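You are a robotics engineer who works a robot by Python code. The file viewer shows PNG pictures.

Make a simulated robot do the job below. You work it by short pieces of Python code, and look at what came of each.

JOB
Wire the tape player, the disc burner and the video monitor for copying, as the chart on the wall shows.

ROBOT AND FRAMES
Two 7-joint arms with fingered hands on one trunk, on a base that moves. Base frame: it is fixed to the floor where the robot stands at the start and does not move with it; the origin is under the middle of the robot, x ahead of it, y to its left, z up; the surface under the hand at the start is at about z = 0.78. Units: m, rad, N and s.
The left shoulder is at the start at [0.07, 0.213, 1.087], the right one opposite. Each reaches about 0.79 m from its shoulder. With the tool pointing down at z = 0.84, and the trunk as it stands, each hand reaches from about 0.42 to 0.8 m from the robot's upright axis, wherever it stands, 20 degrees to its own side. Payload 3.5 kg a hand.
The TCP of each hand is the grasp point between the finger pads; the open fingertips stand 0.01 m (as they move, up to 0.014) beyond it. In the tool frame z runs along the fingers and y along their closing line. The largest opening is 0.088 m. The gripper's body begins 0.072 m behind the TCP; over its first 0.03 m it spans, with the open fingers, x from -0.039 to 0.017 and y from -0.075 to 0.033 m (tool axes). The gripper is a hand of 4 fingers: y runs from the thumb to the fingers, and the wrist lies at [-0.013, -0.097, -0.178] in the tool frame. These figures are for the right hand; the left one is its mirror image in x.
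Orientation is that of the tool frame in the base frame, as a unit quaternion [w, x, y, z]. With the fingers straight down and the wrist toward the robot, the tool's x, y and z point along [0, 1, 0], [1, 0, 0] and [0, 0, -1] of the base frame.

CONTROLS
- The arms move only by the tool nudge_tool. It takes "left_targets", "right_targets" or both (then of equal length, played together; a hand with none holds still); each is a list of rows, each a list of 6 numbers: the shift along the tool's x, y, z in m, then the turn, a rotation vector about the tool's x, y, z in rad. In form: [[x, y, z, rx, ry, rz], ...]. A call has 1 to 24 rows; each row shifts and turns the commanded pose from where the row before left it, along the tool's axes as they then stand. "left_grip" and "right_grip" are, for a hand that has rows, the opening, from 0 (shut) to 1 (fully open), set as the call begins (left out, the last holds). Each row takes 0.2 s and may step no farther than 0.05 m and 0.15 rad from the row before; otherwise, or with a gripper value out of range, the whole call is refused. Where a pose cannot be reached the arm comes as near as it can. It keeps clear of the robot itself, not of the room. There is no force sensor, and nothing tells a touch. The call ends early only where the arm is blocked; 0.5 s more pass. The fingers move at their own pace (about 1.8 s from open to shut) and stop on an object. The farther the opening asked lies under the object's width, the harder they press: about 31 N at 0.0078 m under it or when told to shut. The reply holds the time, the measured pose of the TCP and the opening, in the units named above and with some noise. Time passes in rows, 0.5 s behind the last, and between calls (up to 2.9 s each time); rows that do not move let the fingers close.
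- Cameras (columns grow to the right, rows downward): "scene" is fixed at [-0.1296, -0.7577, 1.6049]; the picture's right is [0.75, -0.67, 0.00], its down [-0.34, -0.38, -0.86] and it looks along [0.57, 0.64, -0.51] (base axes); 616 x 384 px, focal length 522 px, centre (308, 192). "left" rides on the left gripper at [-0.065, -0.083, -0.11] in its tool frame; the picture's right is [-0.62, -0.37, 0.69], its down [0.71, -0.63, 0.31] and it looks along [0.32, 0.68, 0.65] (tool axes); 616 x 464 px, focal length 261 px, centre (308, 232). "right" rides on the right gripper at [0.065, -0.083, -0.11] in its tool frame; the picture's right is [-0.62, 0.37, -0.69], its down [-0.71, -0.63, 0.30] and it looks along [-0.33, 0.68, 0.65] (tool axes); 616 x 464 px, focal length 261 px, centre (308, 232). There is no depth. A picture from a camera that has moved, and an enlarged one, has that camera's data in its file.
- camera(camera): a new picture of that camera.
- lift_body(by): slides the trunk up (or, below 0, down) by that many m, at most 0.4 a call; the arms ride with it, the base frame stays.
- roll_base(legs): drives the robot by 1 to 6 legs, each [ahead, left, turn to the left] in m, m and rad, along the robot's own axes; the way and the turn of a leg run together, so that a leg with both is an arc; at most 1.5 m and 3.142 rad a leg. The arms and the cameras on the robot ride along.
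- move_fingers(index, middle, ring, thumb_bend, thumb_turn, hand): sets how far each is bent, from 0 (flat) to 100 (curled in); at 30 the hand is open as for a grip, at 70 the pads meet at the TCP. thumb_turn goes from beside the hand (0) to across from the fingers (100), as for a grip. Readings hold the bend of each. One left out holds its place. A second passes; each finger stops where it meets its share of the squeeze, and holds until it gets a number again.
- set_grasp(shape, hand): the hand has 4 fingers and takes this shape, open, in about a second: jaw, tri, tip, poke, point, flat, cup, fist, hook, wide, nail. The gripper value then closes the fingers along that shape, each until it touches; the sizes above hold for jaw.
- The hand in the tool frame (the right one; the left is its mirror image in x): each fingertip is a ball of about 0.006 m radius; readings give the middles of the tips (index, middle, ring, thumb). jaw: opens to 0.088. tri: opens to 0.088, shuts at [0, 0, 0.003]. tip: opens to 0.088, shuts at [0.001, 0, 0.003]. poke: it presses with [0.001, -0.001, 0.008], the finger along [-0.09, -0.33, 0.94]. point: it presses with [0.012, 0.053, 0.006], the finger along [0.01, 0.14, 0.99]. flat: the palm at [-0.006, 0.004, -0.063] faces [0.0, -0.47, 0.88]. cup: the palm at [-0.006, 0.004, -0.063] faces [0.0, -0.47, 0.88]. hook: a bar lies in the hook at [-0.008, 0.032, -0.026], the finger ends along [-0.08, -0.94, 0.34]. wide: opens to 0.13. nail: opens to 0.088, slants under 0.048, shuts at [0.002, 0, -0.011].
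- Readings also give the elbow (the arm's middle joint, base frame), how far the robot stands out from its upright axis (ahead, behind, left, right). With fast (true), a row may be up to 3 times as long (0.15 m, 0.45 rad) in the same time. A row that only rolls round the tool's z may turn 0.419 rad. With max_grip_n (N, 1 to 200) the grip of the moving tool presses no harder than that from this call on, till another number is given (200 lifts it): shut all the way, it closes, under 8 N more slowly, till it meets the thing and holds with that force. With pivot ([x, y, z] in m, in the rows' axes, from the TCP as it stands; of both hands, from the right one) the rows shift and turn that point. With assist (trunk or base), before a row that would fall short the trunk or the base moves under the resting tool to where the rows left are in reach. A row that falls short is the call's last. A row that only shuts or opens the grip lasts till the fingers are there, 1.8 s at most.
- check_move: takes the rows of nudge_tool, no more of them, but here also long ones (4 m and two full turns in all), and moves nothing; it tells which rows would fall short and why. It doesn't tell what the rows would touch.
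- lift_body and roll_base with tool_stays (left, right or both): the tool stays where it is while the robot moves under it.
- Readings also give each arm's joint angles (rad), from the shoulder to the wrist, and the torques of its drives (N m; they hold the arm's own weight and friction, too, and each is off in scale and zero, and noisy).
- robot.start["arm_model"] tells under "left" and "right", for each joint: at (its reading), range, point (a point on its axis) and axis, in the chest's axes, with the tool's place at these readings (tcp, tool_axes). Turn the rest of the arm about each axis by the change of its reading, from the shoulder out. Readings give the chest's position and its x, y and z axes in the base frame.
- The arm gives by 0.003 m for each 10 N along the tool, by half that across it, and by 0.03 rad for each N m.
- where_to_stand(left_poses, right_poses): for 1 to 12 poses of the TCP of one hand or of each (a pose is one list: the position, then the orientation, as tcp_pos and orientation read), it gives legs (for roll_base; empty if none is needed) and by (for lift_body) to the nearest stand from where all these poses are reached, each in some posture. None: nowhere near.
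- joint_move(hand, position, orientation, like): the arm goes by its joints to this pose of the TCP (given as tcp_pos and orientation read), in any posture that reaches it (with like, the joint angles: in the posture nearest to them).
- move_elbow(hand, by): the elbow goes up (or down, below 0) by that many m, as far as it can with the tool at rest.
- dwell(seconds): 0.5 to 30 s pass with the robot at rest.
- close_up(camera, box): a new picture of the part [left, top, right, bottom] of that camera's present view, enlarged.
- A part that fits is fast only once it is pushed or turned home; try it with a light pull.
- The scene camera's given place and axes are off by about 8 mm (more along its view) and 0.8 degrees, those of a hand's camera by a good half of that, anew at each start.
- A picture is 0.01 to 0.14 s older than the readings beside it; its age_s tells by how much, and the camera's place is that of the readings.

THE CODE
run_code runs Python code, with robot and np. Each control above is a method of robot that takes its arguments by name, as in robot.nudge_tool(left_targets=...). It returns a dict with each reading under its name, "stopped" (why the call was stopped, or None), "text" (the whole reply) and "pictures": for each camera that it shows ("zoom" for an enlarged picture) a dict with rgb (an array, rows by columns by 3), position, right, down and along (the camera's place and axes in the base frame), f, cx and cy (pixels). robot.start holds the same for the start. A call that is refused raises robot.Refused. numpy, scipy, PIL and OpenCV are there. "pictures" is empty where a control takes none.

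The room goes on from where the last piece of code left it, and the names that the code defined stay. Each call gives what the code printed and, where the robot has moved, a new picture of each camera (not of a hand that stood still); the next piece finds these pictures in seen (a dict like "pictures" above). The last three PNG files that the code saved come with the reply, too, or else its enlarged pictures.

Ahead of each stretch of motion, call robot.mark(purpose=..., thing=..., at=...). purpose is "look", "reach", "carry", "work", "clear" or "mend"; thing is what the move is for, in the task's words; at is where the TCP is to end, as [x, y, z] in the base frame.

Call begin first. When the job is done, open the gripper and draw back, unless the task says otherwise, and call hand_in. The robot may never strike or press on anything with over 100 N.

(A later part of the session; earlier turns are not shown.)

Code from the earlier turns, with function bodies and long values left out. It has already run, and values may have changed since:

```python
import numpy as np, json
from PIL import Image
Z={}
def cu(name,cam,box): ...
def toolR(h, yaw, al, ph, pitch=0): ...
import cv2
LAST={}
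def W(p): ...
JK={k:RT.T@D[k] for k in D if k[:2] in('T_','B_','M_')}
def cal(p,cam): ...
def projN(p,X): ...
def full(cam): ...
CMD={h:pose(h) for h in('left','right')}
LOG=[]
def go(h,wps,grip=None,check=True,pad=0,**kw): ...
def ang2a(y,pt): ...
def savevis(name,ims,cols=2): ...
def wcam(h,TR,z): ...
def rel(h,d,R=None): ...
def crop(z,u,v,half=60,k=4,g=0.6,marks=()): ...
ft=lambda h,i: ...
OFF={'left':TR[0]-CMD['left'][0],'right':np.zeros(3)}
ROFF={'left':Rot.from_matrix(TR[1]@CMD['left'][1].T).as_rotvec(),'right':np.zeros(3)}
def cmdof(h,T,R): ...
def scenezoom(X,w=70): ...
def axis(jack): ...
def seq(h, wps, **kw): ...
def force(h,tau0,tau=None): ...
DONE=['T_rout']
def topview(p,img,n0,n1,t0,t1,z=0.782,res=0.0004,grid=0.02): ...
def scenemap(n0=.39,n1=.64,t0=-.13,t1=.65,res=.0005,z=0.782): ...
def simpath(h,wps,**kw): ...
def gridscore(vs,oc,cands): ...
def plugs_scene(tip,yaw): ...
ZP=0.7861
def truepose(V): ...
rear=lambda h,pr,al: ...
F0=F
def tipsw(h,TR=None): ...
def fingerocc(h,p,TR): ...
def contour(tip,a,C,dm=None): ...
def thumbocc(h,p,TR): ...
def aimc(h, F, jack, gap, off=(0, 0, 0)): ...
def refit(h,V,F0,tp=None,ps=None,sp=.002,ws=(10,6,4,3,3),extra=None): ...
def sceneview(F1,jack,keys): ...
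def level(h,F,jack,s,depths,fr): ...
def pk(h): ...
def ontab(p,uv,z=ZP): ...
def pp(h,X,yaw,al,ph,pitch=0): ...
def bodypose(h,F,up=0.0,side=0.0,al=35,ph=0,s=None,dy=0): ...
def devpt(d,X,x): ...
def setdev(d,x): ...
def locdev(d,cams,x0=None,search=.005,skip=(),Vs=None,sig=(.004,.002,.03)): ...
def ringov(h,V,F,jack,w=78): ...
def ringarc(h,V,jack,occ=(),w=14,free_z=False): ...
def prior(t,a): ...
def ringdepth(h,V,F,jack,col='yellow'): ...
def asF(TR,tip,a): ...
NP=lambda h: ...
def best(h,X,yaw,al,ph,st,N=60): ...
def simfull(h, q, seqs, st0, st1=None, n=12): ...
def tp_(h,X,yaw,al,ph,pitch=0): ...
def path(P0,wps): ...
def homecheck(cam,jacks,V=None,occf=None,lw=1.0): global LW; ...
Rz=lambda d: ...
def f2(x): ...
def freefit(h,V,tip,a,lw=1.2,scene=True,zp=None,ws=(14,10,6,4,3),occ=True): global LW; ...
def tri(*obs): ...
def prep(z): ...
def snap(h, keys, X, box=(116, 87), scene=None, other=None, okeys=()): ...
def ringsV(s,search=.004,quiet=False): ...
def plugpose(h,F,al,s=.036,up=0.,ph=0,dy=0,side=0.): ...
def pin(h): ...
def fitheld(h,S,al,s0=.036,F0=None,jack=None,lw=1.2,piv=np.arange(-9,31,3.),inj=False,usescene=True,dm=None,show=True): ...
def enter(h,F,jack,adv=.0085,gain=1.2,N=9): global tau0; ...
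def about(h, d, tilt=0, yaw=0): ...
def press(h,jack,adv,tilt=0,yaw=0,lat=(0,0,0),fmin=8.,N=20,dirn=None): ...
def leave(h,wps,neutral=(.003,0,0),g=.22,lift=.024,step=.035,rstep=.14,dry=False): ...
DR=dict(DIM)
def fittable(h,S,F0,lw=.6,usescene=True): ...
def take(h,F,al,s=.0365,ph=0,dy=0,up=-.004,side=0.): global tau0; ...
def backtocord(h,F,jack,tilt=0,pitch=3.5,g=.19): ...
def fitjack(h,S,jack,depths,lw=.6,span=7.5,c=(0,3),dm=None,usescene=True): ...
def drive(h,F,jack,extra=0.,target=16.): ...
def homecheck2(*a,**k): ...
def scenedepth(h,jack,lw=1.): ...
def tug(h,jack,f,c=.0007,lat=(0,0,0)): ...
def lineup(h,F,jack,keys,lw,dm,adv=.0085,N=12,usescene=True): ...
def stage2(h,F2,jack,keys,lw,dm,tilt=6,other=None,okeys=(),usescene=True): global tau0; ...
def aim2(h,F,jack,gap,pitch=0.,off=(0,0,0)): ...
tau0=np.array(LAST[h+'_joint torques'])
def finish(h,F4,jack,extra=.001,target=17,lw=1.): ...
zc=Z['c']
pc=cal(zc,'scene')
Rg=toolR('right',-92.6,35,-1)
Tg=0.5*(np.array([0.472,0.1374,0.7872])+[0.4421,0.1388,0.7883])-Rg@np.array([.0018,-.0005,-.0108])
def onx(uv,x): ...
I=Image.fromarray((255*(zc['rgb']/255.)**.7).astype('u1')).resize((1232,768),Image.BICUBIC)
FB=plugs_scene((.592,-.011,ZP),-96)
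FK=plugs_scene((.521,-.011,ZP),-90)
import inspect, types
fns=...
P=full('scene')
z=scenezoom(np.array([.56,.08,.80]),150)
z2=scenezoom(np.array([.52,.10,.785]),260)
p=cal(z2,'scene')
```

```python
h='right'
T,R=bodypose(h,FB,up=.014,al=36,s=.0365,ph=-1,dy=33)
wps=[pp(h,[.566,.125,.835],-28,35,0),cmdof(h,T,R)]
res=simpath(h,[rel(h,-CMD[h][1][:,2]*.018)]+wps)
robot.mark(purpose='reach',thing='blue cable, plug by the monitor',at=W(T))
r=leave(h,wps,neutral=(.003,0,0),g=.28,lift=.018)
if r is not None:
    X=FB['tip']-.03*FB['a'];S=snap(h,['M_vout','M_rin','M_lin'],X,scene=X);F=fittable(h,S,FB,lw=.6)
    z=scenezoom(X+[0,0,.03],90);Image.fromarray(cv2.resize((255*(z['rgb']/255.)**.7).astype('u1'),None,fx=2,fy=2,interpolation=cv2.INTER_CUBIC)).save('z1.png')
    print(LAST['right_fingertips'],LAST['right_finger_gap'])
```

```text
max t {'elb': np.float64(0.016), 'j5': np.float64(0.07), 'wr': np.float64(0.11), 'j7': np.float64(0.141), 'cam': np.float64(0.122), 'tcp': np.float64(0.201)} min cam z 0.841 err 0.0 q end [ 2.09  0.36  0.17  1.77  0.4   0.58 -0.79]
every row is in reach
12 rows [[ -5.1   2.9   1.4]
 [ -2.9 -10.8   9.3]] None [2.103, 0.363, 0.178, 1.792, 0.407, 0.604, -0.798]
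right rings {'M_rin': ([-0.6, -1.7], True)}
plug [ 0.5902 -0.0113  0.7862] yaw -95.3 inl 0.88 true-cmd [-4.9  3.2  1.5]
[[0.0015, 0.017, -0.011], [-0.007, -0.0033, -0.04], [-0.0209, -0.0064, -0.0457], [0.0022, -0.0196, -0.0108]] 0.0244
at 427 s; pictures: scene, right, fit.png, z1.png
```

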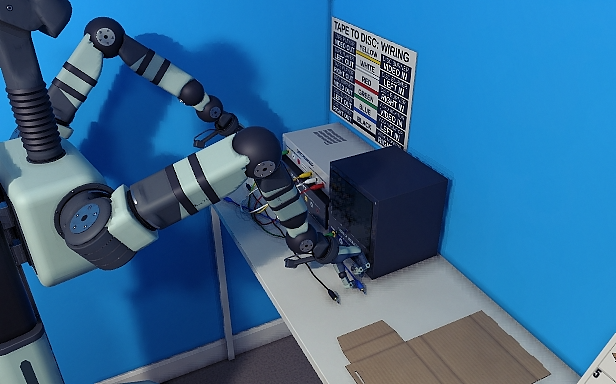

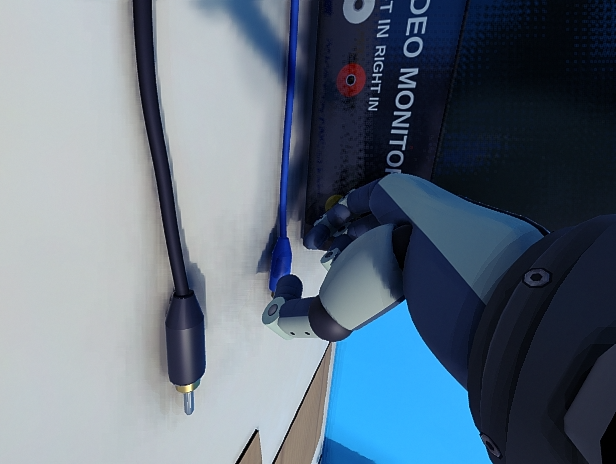

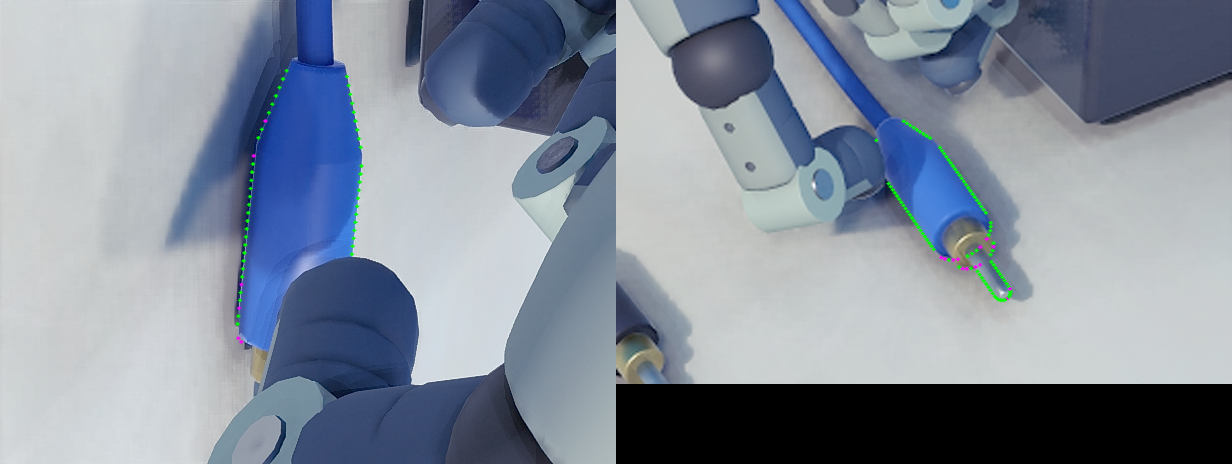

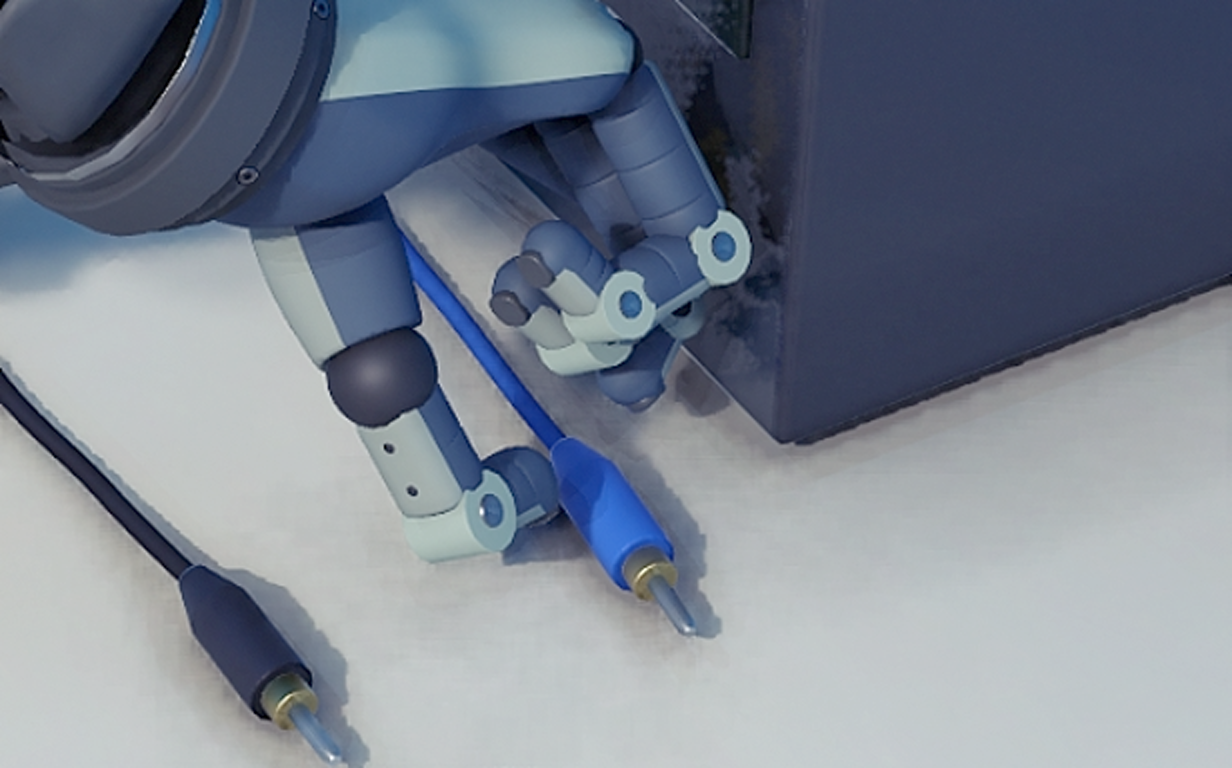

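```python
print(LAST['right_joint torques'],LAST['right_joint angles'])
print([ (np.round((b[0]-a[0])*1000,1).tolist()) for hh,a,b in LOG if hh=='right'][-8:])
print('OFF',OFF,ROFF)
print(LAST['text'][:200])
z=scenezoom(np.array([.625,.04,.83]),55);z2=scenezoom(JK['M_rin'],55)
cu('a','right',[270,130,430,250]);cu('b','right',[330,110,490,230])
savevis('g',[(255*(q['rgb']/255.)**.55).astype('u1') for q in (z,z2,Z['a'],Z['b'])])
# the monitor's upper corner now and before
P=full('scene');p=cal(P,'scene');print('corner px',projN(p,np.array([.631,.024,.78])))
z=scenezoom(np.array([.631,.024,.78]),40);p=cal(z,'scene');u,v=projN(p,np.array([.631,.024,.78]));Image.fromarray(crop(z,u,v,120,3,marks=[(u,v,1)])).save('c.png')
```

```text
[14.54, -1.42, 1.96, -6.13, 0.2, 1.62, 0.21] [2.103, 0.363, 0.178, 1.792, 0.407, 0.604, -0.798]
[[-1.5, 0.8, 1.2], [-0.8, 1.7, 3.6], [-0.7, 0.9, 1.5], [-1.5, 0.4, 1.0], [-1.0, -0.4, 4.0], [-0.7, 1.1, 1.3], [0.3, 1.2, 0.6], [-1.0, 2.6, 0.0]]
OFF {'left': array([0.0003, 0.    , 0.0013]), 'right': array([-0.001 ,  0.    ,  0.0005])} {'left': array([ 0.001, -0.004,  0.001]), 'right': array([ 0.   , -0.002,  0.003])}
clock: 426.9
left_tcp_pos: [0.6161, 0.362, 0.9337]
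left_orientation: [-0.225, 0.911, 0.213, 0.272]
left_finger_gap: 0.0197
left_shape: nail
left_bend: [71.0, 93.0, 95.0, 50.0, 100.0]
left_fingertips: 
corner px [372.3514 281.729 ]
at 427 s; pictures: g.png, c.png
```

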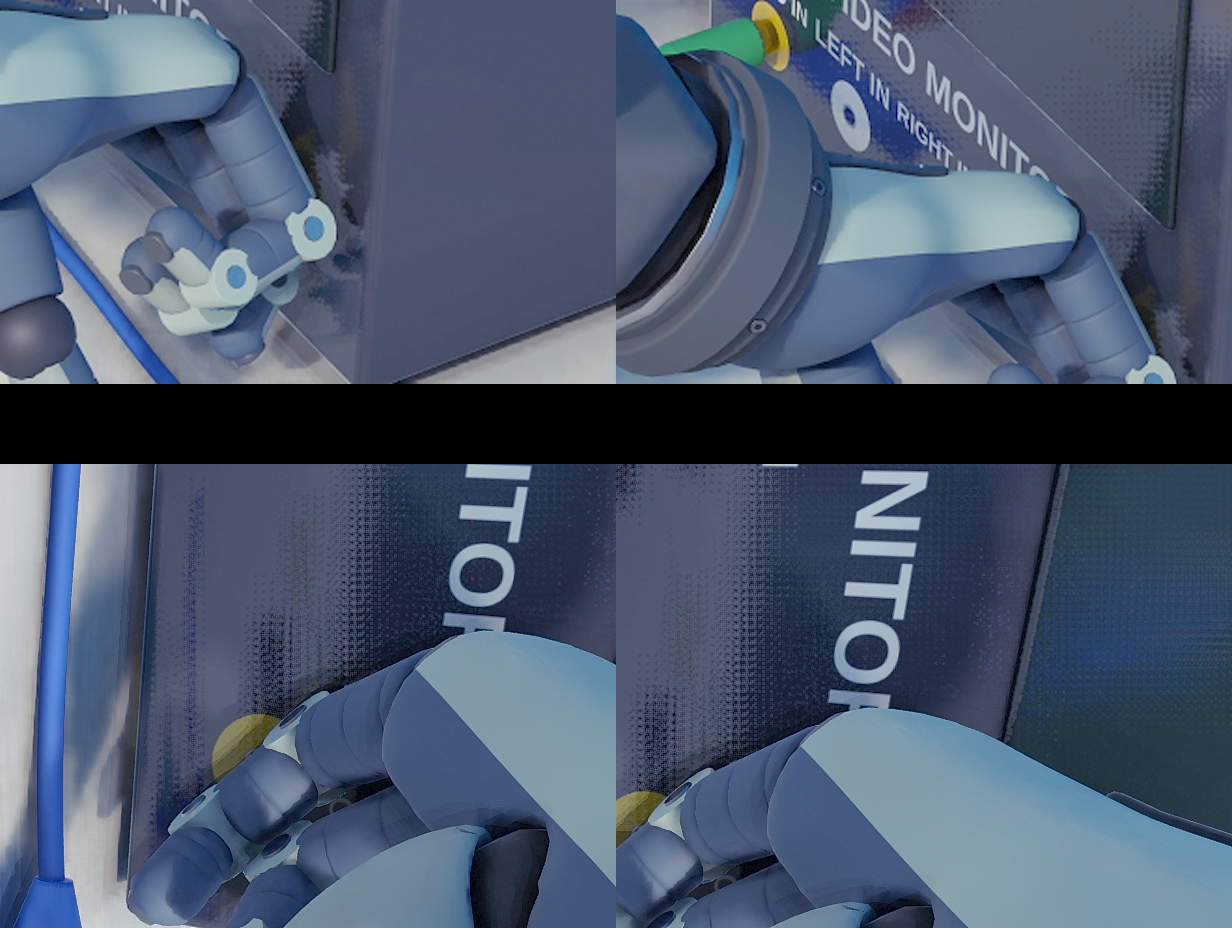

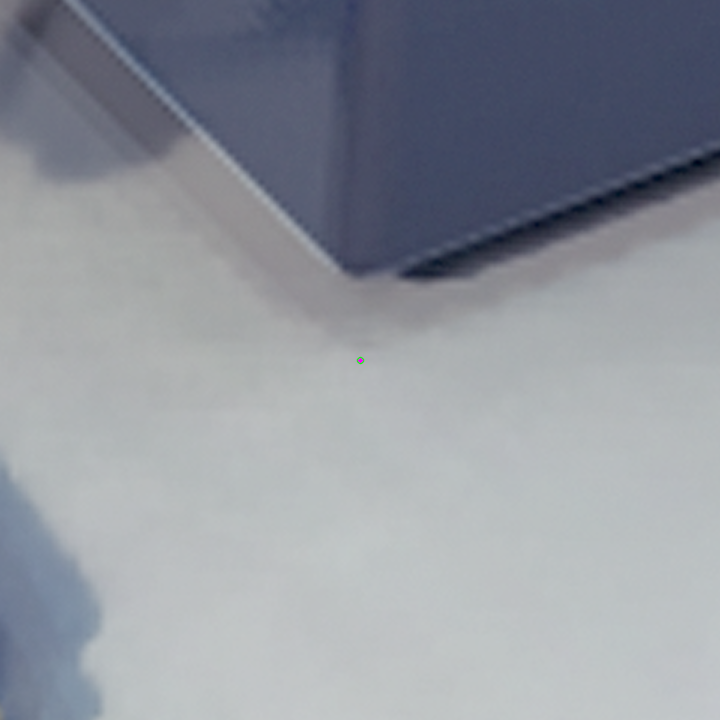

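```python
TR=F['TR'];T,R=TR;print('pinch',T+R@pin(h))
p=cal(z,'scene')
zz=scenezoom(X+[0,0,.03],90);p=cal(zz,'scene')
def hit(uv,x):
    d=p['along']+(uv[0]-p['cx'])/p['f']*p['right']+(uv[1]-p['cy'])/p['f']*p['down'];o=R.T@(p['position']-T);dl=R.T@d;k=(x-o[0])/dl[0];q=o+k*dl;return np.round(q,4),np.round(T+R@q,4)
for nm,uv,x in[('ringPIP',(722,245),-.0275),('ringDIP',(629,303),-.027),('ringMCP',(628,62),-.024),('ringtip',(553,250),-.0209),('idxtip',(630,378),.0015),('idxDIP',(681,312),-.004),('thumbIP',(490,511),-.004)]:
    print(nm,*hit(np.array(uv)/2,x))
print(projN(p,T+R@ft(h,2))*2,projN(p,T+R@ft(h,0))*2)
print([l for l in LAST['text'].split('\n') if 'bend' in l])
```

```text
pinch [0.5898 0.029  0.8012]
ringPIP [-0.0275  0.0241 -0.028 ] [0.6177 0.0281 0.8328]
ringDIP [-0.027  -0.0018 -0.0329] [0.5932 0.0189 0.8358]
ringMCP [-0.024   0.0299 -0.063 ] [0.6113 0.0513 0.859 ]
ringtip [-0.0209 -0.0053 -0.0471] [0.5837 0.029  0.8435]
idxtip [ 0.0015  0.0166 -0.0103] [0.6057 0.0362 0.8011]
idxDIP [-0.004   0.0302 -0.0144] [0.6185 0.0407 0.808 ]
thumbIP [-0.004  -0.0329 -0.0147] [0.5626 0.0116 0.8068]
[553.4415 260.2034] [629.2635 373.3067]
['left_bend: [71.0, 93.0, 95.0, 50.0, 100.0]', 'right_bend: [71.0, 93.0, 95.0, 50.0, 100.0]']
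at 427 s; pictures: 1927_zoom.png
```

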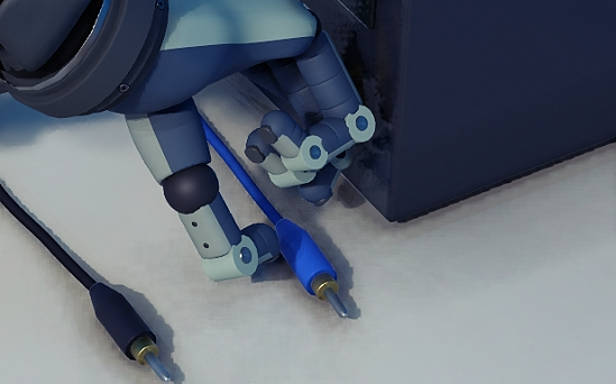

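```python
def byindex(n,t,z,yaw,off=.017):
    y=np.radians(yaw);l=np.array([-np.sin(y),np.cos(y),0]);return pp(h,np.array([n,t,z])-off*l,yaw,36,-1)
wps=[byindex(.6035,.033,.798,-58),byindex(.6055,.028,.7905,-55),byindex(.604,.0275,.7862,-56),byindex(.598,.0275,.7857,-63),byindex(.591,.028,.7857,-73),byindex(.586,.0285,.7857,-82),byindex(.5848,.0285,.7857,-85)]
for w in wps:
    Tt=w[0]+OFF[h];Rr=w[1];print(np.round(Tt+Rr@pin(h),4),'PIP',np.round(Tt+Rr@[.002,.045,-.035],4))
robot.mark(purpose='reach',thing='blue cable, plug by the monitor',at=W(wps[-1][0]))
seq(h,wps,right_grip=.26,max_grip_n=5)
F0=dict(tip=np.array([.572,-.010,ZP]),a=ang2a(np.radians(-90),0));X=F0['tip']-.03*F0['a']
S=snap(h,['M_vout','M_rin','M_lin'],X,scene=X)
savevis('g',[(255*(q['rgb']/255.)**.7).astype('u1') for q in (S['own']['z'],S['scene'])])
```

```text
[0.5891 0.024  0.798 ] PIP [0.6204 0.0599 0.818 ]
[0.5916 0.0183 0.7905] PIP [0.621  0.0557 0.8105]
[0.5899 0.018  0.7862] PIP [0.62   0.0549 0.8062]
[0.5829 0.0198 0.7857] PIP [0.6172 0.0528 0.8057]
[0.5748 0.023  0.7857] PIP [0.6143 0.0496 0.8057]
[0.5692 0.0261 0.7857] PIP [0.6124 0.0462 0.8057]
[0.5679 0.027  0.7857] PIP [0.6121 0.0448 0.8057]
Traceback (most recent call last):
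  File "code202", line 7, in <module>
    seq(h,wps,right_grip=.26,max_grip_n=5)
    ~~~^^^^^^^^^^^^^^^^^^^^^^^^^^^^^^^^^^^
  File "code48", line 6, in seq
    res=upd(robot.nudge_tool(**{h+'_targets':rows},**kw));CMD[h]=(p,r);e=err(h)
            ~~~~~~~~~~~~~~~~^^^^^^^^^^^^^^^^^^^^^^^^^^^^
Refused: row 5 steps farther than a row can; nothing moved
at 427 s; pictures: scene
```

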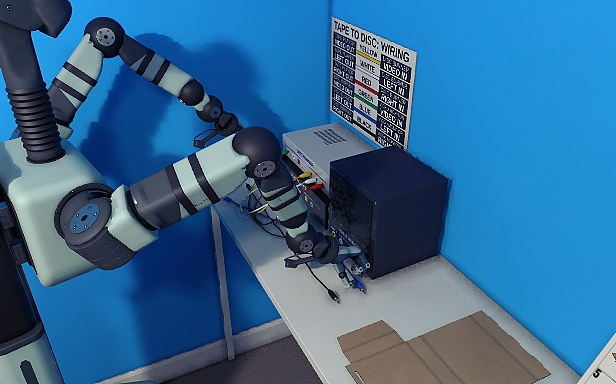

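```python
wps=[byindex(.6035,.033,.798,-58),byindex(.605,.028,.7905,-54),byindex(.6035,.0275,.7862,-55),byindex(.5985,.0275,.7857,-62),byindex(.593,.028,.7857,-70),byindex(.588,.0285,.7857,-78),byindex(.5848,.0285,.7857,-85)]
robot.mark(purpose='reach',thing='blue cable, plug by the monitor',at=W(wps[-1][0]))
seq(h,wps,right_grip=.26,max_grip_n=5)
F0=dict(tip=np.array([.572,-.010,ZP]),a=ang2a(np.radians(-90),0));X=F0['tip']-.03*F0['a']
S=snap(h,['M_vout','M_rin','M_lin'],X,scene=X)
savevis('g',[(255*(q['rgb']/255.)**.7).astype('u1') for q in (S['own']['z'],S['scene'])])
```

```text
7 rows; off mm [-1.1  1.3  1.4] mrad [ 4.1 -5.9  0. ] stopped None tau [12.17, -1.62, 3.39, -1.28, 0.33, -0.07, 0.2] tips [ 0.0015  0.017  -0.011 ] [ 0.0012 -0.0172 -0.0127]
at 429 s; pictures: scene, right, g.png
```

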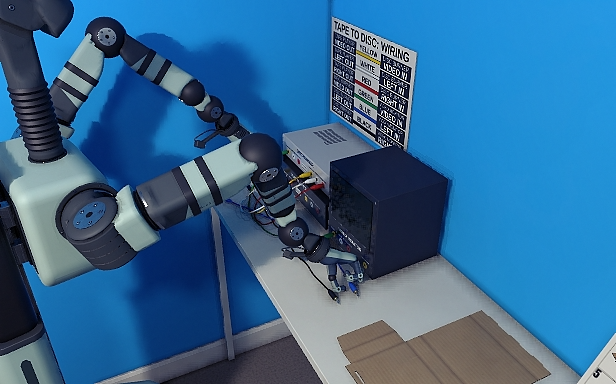

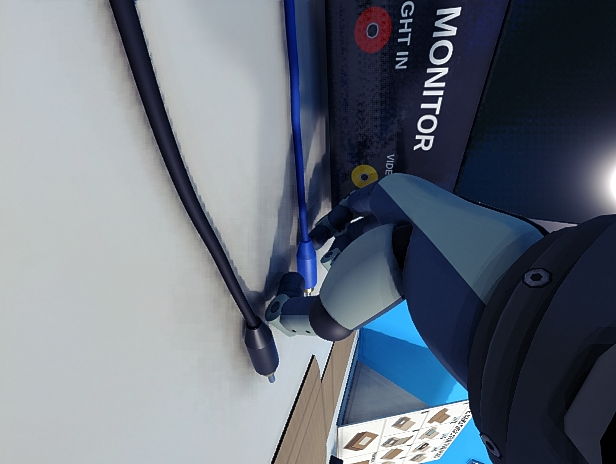

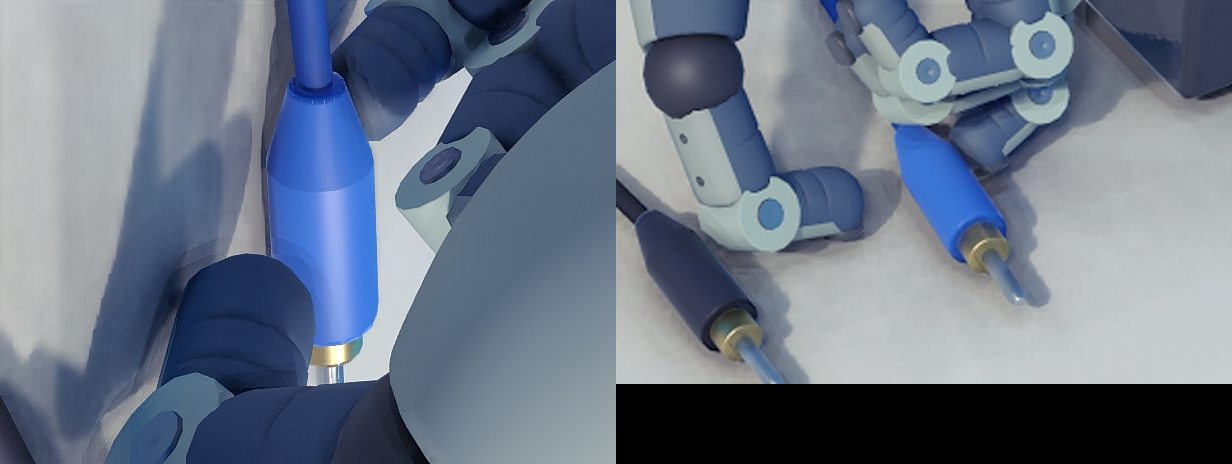

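```python
V=ringsV(S['own']);TR=truepose(V);z=S['own']['z'];z['lw']=.6;p=wcam(h,TR,z);zs=S['scene'];zs['lw']=.9;ps=cal(zs,'scene')
vs=[(p,z),(ps,zs)];oc=[thumbocc(h,p,TR),fingerocc(h,ps,TR)+thumbocc(h,ps,TR)]
c=[]
for n in np.arange(.568,.578,.001):
    for t in np.arange(.018,.032,.002):
        for y in np.arange(-112,-80,3.):
            a=ang2a(np.radians(y),0);c.append((np.array([n,t,ZP])+.0365*a,a))
tip,a=c[int(gridscore(vs,oc,c).argmax())]
F=fittable(h,S,dict(tip=tip,a=a),lw=.6)
print('pinch pt',F['tip']-.0365*F['a'],'hand pinch',TR[0]+TR[1]@pin(h))
for dy in(0,5,10):
    T,R=bodypose(h,F,al=36,s=.0365,ph=-1,dy=dy);print(dy,'PIP',T+R@[.002,.045,-.035])
```

```text
right rings {'M_vout': ([-1.0, -0.2], True), 'M_rin': ([-1.1, -0.2], True)}
right rings {'M_vout': ([-1.0, -0.2], True), 'M_rin': ([-1.1, -0.2], True)}
plug [ 0.5719 -0.0115  0.7863] yaw -95.7 inl 0.86 true-cmd [-0.3  2.1  1.9]
pinch pt [0.5755 0.0248 0.7863] hand pinch [0.5685 0.0291 0.7871]
0 PIP [0.6221 0.0342 0.8063]
5 PIP [0.6211 0.0382 0.8063]
10 PIP [0.6198 0.0421 0.8063]
at 429 s; pictures: fit.png
```

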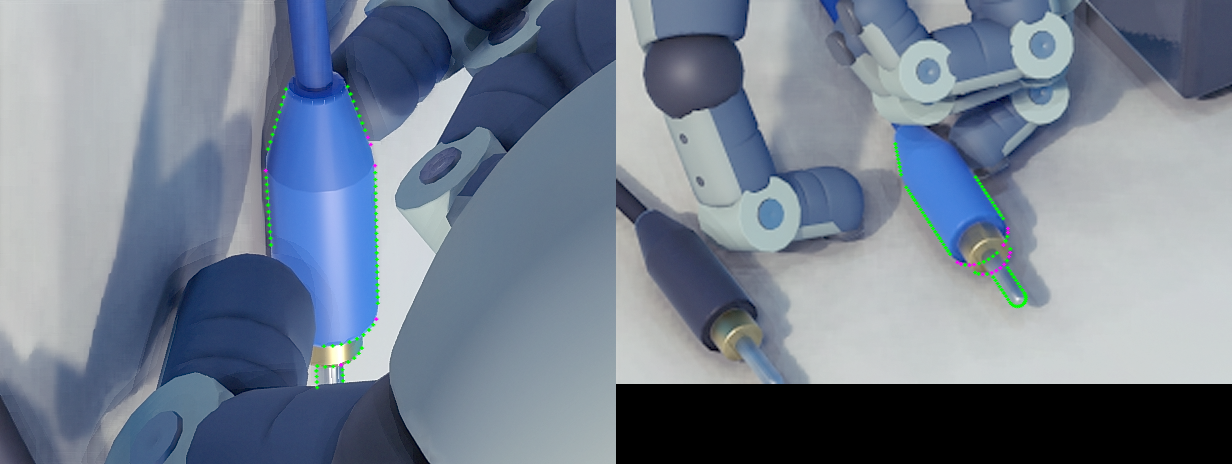

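```python
robot.mark(purpose='reach',thing='blue cable, plug by the monitor',at=W(F['tip']-.0365*F['a']))
FB2=F;take(h,F,36,ph=-1,dy=2,up=-.0035,side=-.0012)
```

```text
descend [ 4.5 -4.4 -4.4]
3 rows; off mm [-1.6  3.1  7.1] mrad [-4.  -7.4  2.3] stopped None | []
[[0.5907, 0.0243, 0.7884], [0.5548, 0.0272, 0.7891]] [ 3.8178 -1.8287 -6.74  ]
5 rows; off mm [1.7 1.9 5.2] mrad [ -0.2 -13.8   0.2] stopped None tau [8.37, -0.51, 2.98, 1.18, -0.65, -1.25, 0.16] tips [ 0.0027  0.0104 -0.0108] [ 0.0016 -0.0118 -0.0117]
[[0.5875, 0.0243, 0.7851], [0.5653, 0.0254, 0.7859]] [-1.796  -0.5802 -8.7242] 0.0116
at 431 s; pictures: scene, right, g.png
```

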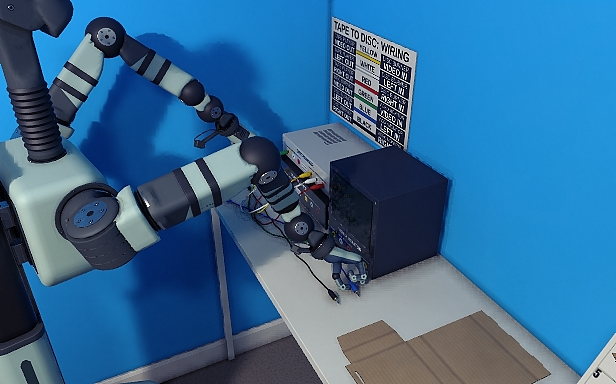

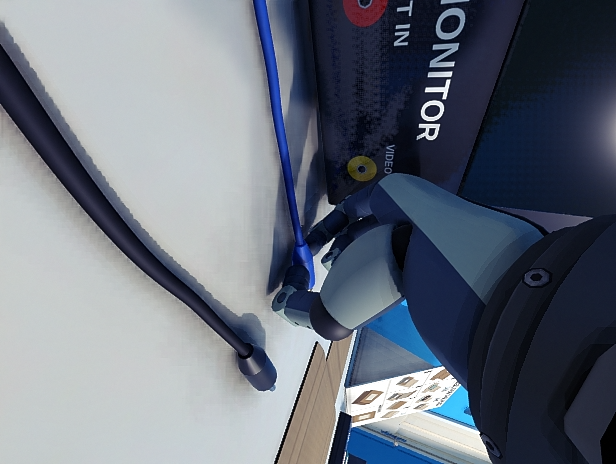

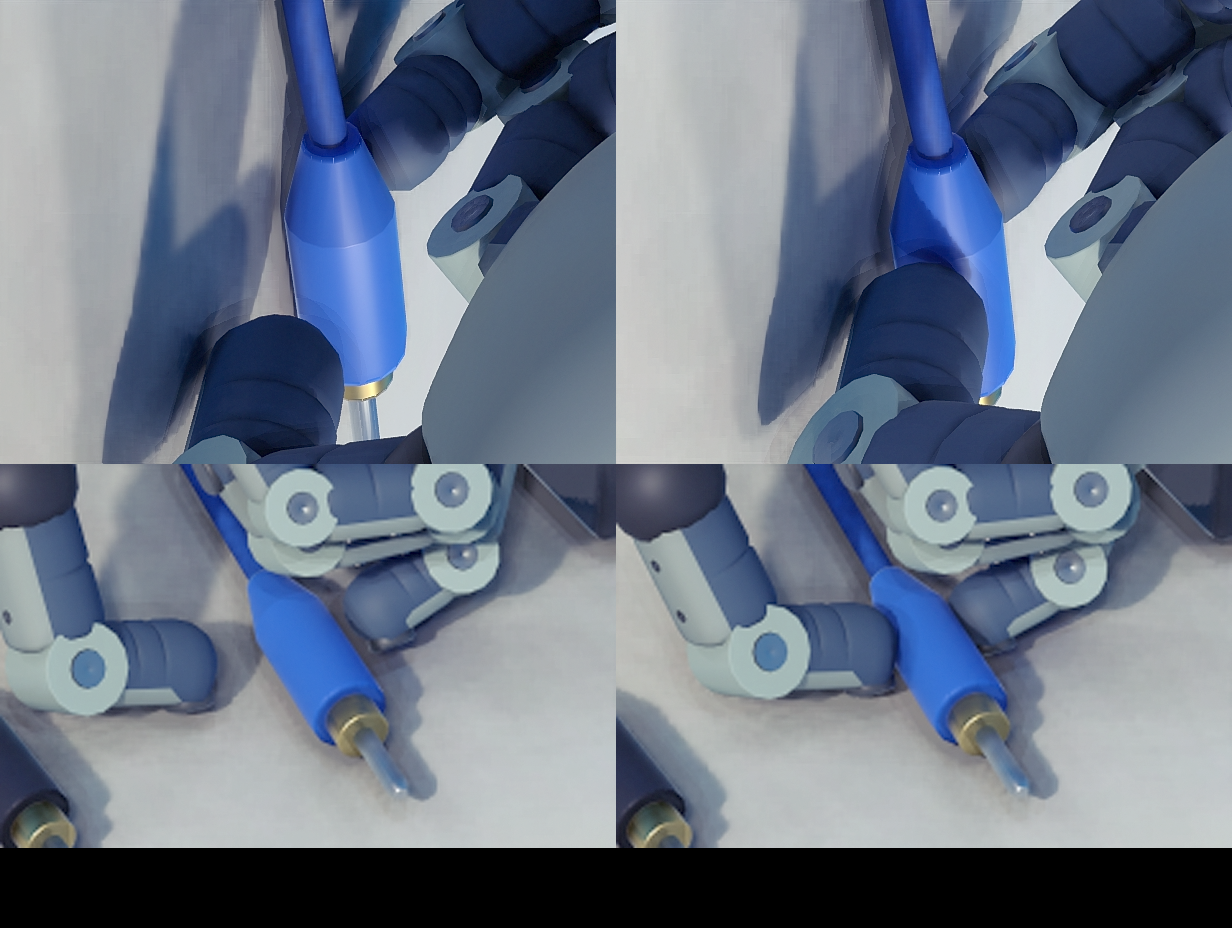

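```python
jack='M_lin';J=JK[jack];ax=axis(jack);yj=np.degrees(np.arctan2(ax[1],ax[0]));keys=['M_lin','M_rin','M_vout']
wps=[rel(h,[-.004,0,.016]),pp(h,[.556,.06,.812],-62,35,-1),pp(h,[.553,.135,.812],-15,34,-3),pp(h,J-.048*ax,yj,33,-4)]
res=simpath(h,wps,step=.03,rstep=.14)
robot.mark(purpose='carry',thing='blue cable to the monitor LEFT IN',at=W(wps[-1][0]))
r=go(h,wps,step=.03,rstep=.14,max_grip_n=4)
S=snap(h,keys,J-.044*ax,scene=J-.012*ax);print(LAST['right_finger_gap'])
F=fitheld(h,S,33,s0=.0365,jack=jack,lw=.6,dm=DR)
```

```text
max t {'elb': np.float64(0.046), 'j5': np.float64(0.153), 'wr': np.float64(0.115), 'j7': np.float64(0.092), 'cam': np.float64(0.137), 'tcp': np.float64(0.167)} min cam z 0.838 err 0.0 q end [ 2.02  0.47  0.12  1.59 -0.52 -0.04 -1.88]
every row is in reach
14 rows; off mm [-1.8 -0.9  0.3] mrad [ 1.5 -2.2 -0.9] stopped None | []
0.0082
right rings {'M_rin': ([-0.3, -0.5], True)}
own  jack-tip [11.   0.1  2.4] yaw,pitch [ 0.4 -1.1] alpha 34.2 s 37.8 off [ 0.  -0.4  1.5] inl 0.96 50
both jack-tip [10.3  1.3  1.9] yaw,pitch [-2.1  0. ] alpha 32.9 s 38.4 off [ 0.  -0.8  1.7] inl 0.86 98
at 435 s; pictures: scene, right, fit.png
```

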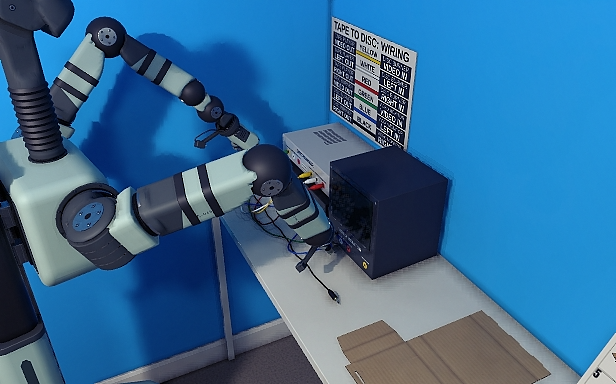

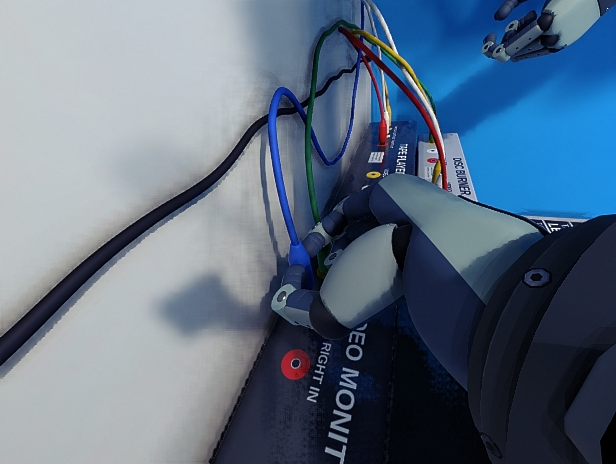

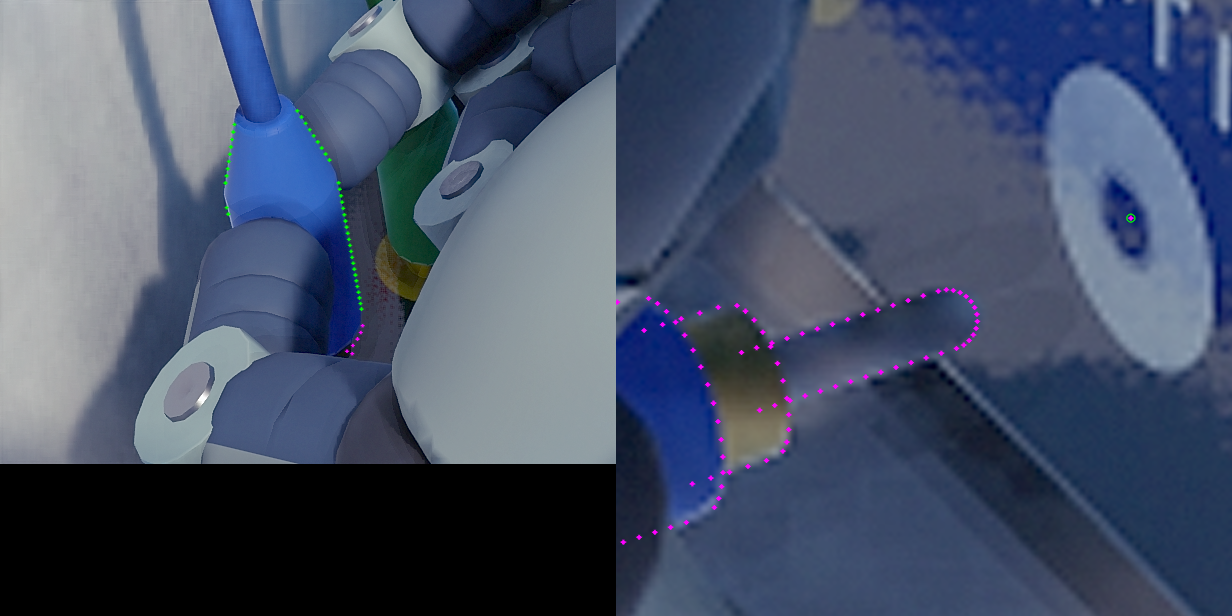

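```python
BIAS={'right':np.array([0,.0006,-.0005]),'left':np.array([0,0,-.0003])}
def lineup2(h,F,jack,keys,lw,dm,adv=.003,N=8,usescene=True,gap=.0022):
    global tau0
    J=JK[jack];ax=axis(jack);b=BIAS[h]
    go(h,[aim2(h,F,jack,gap,pitch=-.5,off=b)],n=3,check=False)
    S=snap(h,keys,J-.035*ax,scene=J-.006*ax);F1=fitheld(h,S,35,jack=jack,F0=F,lw=lw,dm=dm,usescene=usescene);Z['F1']=F1
    e=J+b-(F1['tip']-.0016*F1['a']);g=e@ax-.0016;lat=e-(e@ax)*ax;print('lat',np.round(lat*1000,1),'gap',round(g*1000,1),LAST[h+'_finger_gap'])
    if F1['inl']<.6 or np.linalg.norm(lat)>.0025:print('NOT ENTERED');return F1
    import shutil;shutil.copy('fit.png','fit1.png')
    tau0=np.array(LAST[h+'_joint torques']);lat=lat*1.15
    seq(h,[rel(h,lat+ax*d) for d in(0,max(g,0)*.6+.0002,g+.0012,g+adv)],max_grip_n=N);print('force',force(h,tau0)[0],LAST[h+'_finger_gap'])
    S=snap(h,keys,J-.032*ax,scene=J-.006*ax);return fitheld(h,S,35,jack=jack,F0=F1,lw=lw,dm=dm,usescene=usescene)
robot.mark(purpose='work',thing='blue cable into the monitor LEFT IN',at=W(J-.03*ax))
F2=lineup2(h,F,jack,keys,.6,DR)
```

```text
3 rows; off mm [-0.   1.   0.7] mrad [ 2.9 -7.5 -1.3] stopped None | []
right rings {'M_rin': ([0.4, 0.1], True)}
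own  jack-tip [ 2.3 -2.2  0.6] yaw,pitch [ 2.8 -1.4] alpha 34.3 s 37.5 off [ 0.  -0.   1.3] inl 0.96 50
both jack-tip [ 1.8 -1.7  0.5] yaw,pitch [ 1.4 -0.9] alpha 33.7 s 38.0 off [ 0.1 -0.5  1.5] inl 0.8 90
lat [ 0.  -1.2 -0. ] gap 1.7 0.0082
4 rows; off mm [-1.9  0.9 -1.3] mrad [ 2.9 -7.5 -1.3] stopped None tau [14.2, -3.03, 3.48, -3.02, -0.87, 0.41, 0.08] tips [ 0.0037  0.0087 -0.0113] [ 0.0016 -0.0118 -0.0117]
force [ 1.7264  0.6795 -1.1729] 0.0083
right rings {'M_rin': ([-0.7, -0.7], True)}
own  jack-tip [-2.1 -1.7  0.5] yaw,pitch [3.1 1.2] alpha 31.7 s 38.3 off [ 0.1 -1.2  2. ] inl 0.96 53
both jack-tip [-2.  -0.5  0.3] yaw,pitch [1.8 1.3] alpha 31.5 s 38.0 off [ 0.  -0.8  1.8] inl 0.79 72
at 437 s; pictures: scene, right, fit1.png, fit.png
```

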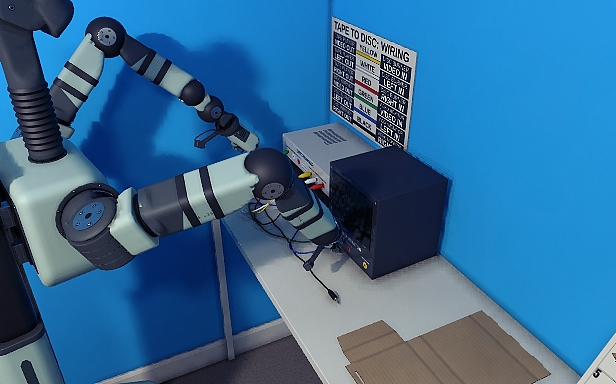

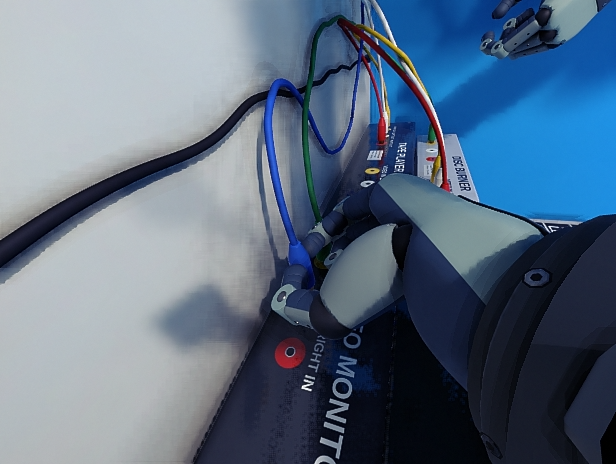

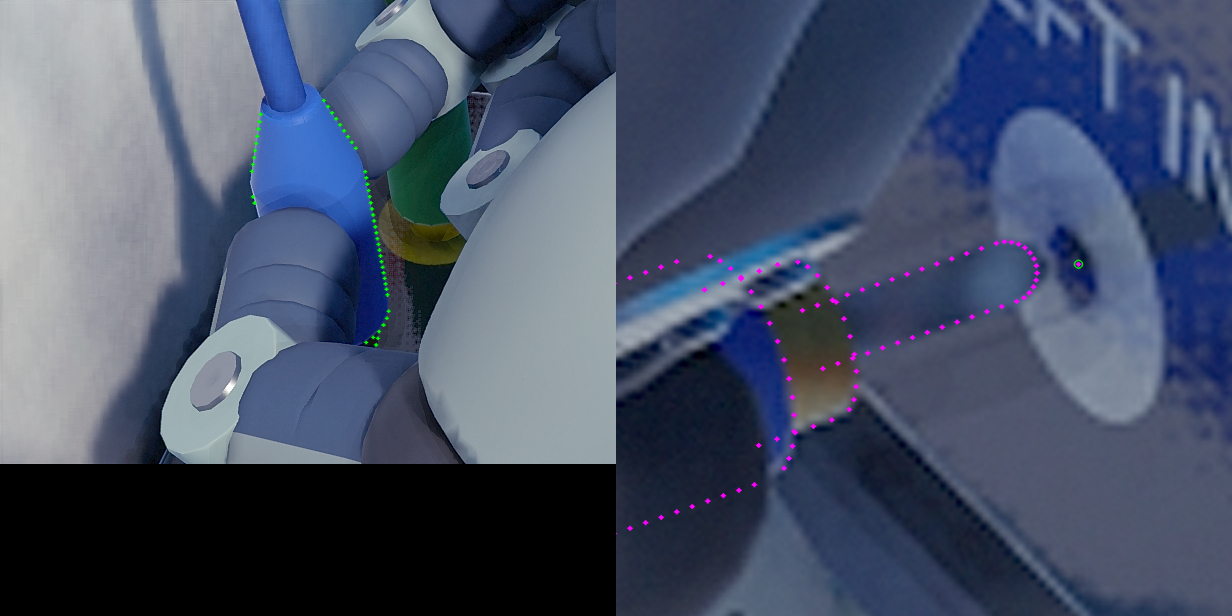

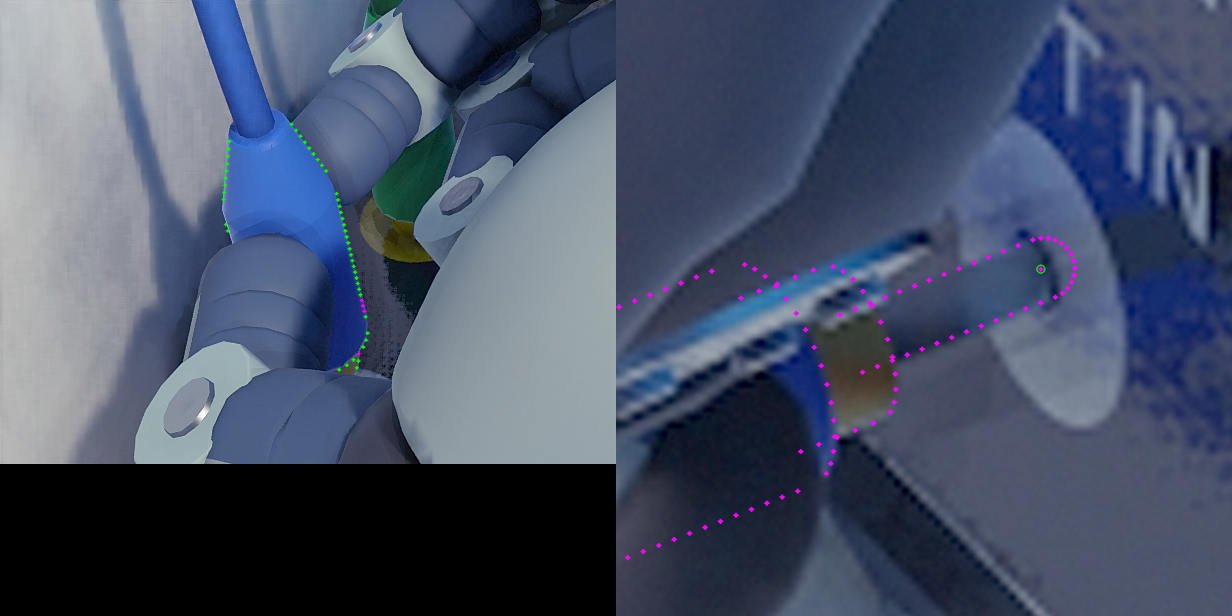

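```python
seq(h,[rel(h,ax*d+np.array([0,0,.0006])*min(1,d/.003)) for d in(.001,.0035,.0062)],max_grip_n=12);print('force',force(h,tau0)[0],LAST[h+'_finger_gap'])
S=snap(h,keys,J-.03*ax,scene=J-.006*ax);F2=fitheld(h,S,35,jack=jack,F0=F2,inj=True,lw=.6,dm=DR);print(F2['depth'])
```

```text
3 rows; off mm [-3.1  0.9 -1. ] mrad [ 2.9 -7.5 -1.3] stopped None tau [14.85, -2.67, 3.88, -4.16, -0.83, 0.76, 0.06] tips [ 0.0027  0.0094 -0.0096] [ 0.0023 -0.0113 -0.0118]
force [ 3.5985  0.485  -0.7765] 0.0078
right rings {'M_rin': ([-0.0, -1.8], True)}
own  jack-tip [-5.  -0.7  0.1] yaw,pitch [ 3.4 -1. ] alpha 33.9 s 35.3 off [-0.   0.4  0.9] inl 1.0 51
both jack-tip [-6.2 -1.   0.3] yaw,pitch [ 1.8 -0.2] alpha 33.0 s 36.5 off [ 0.1 -0.7  1.5] inl 0.63 63
0.006234994447452758
at 438 s; pictures: scene, right, fit.png
```

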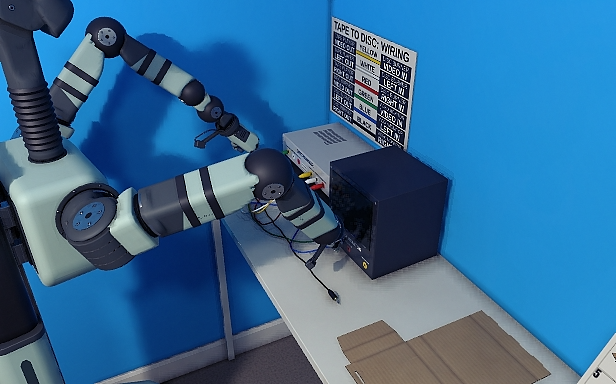

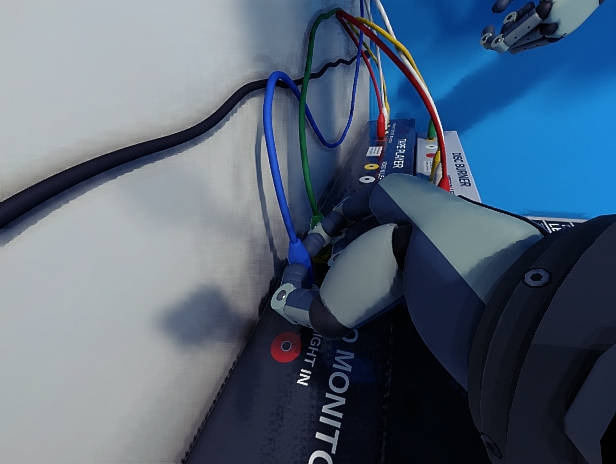

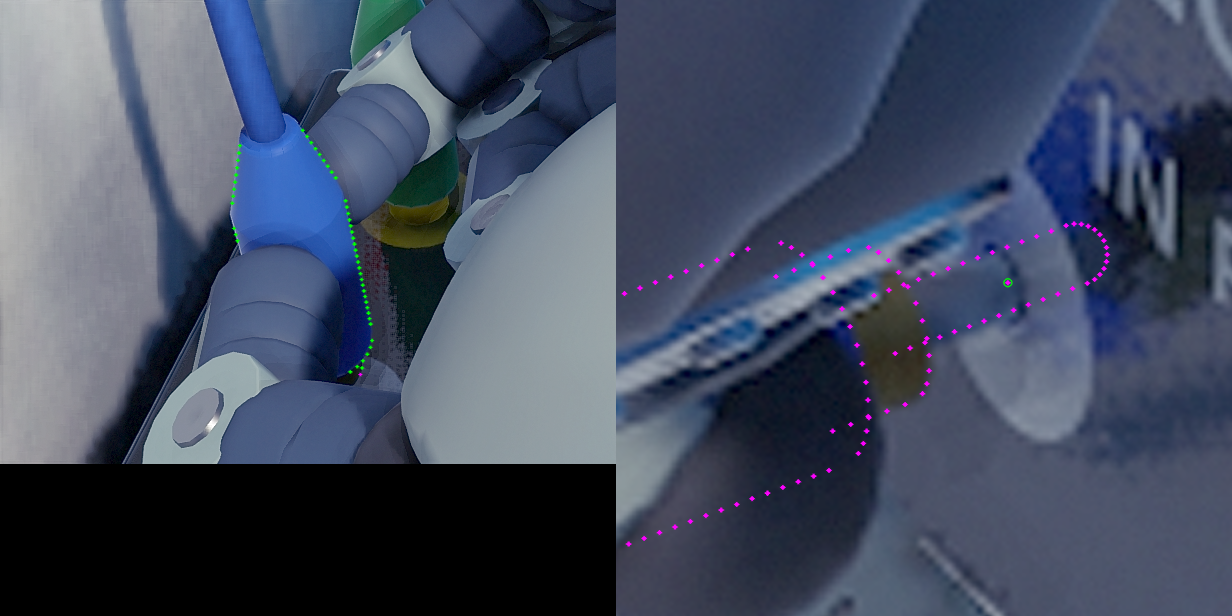

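```python
robot.mark(purpose='work',thing='blue cable into the monitor LEFT IN',at=W(J-.04*ax))
F4=stage2(h,F2,jack,keys,.6,DR,tilt=5)
```

```text
back [-20.6   0.9  -4.8]
5 rows; off mm [-1.4  0.9 -0. ] mrad [-1.1 -3.1  4.7] stopped None tau [13.99, -2.19, 3.46, -1.88, -0.94, 0.28, 0.06] tips [ 0.0018  0.0138 -0.0105] [ 0.002  -0.0152 -0.0127]
right rings {'M_rin': ([1.5, -0.6], True)}
depth mm 5.9 yaw,pitch [1.8 2.1] pinch s 55.9 off axis [-0.1  2.  -0.4] true-cmd [-1.1  0.3  0.9] inl 0.82 95
5 rows; off mm [-2.1  0.6  1.6] mrad [-2.6 -1.3  2.2] stopped None tau [13.12, -2.47, 3.96, -2.3, -0.9, 0.19, 0.16] tips [ 0.0033  0.0041 -0.0098] [ 0.0019 -0.01   -0.0112]
lat [-0.0001  0.0019  0.0021]
4 rows; off mm [-3.5  0.8  1.1] mrad [0.  1.6 5.6] stopped None tau [15.44, -2.18, 4.14, -4.72, -0.87, 1.3, -0.03] tips [ 0.0029  0.003  -0.0091] [ 0.0022 -0.0088 -0.012 ]
force [ 7.0012  1.4735 -1.6698]
right rings {'M_rin': ([0.6, -0.4], True)}
depth mm 6.7 yaw,pitch [ 4.3 -2.9] pinch s 52.8 off axis [-0.7  4.5 -3.2] true-cmd [-3.7  1.4  0.5] inl 0.85 87
at 442 s; pictures: scene, right, fit.png
```

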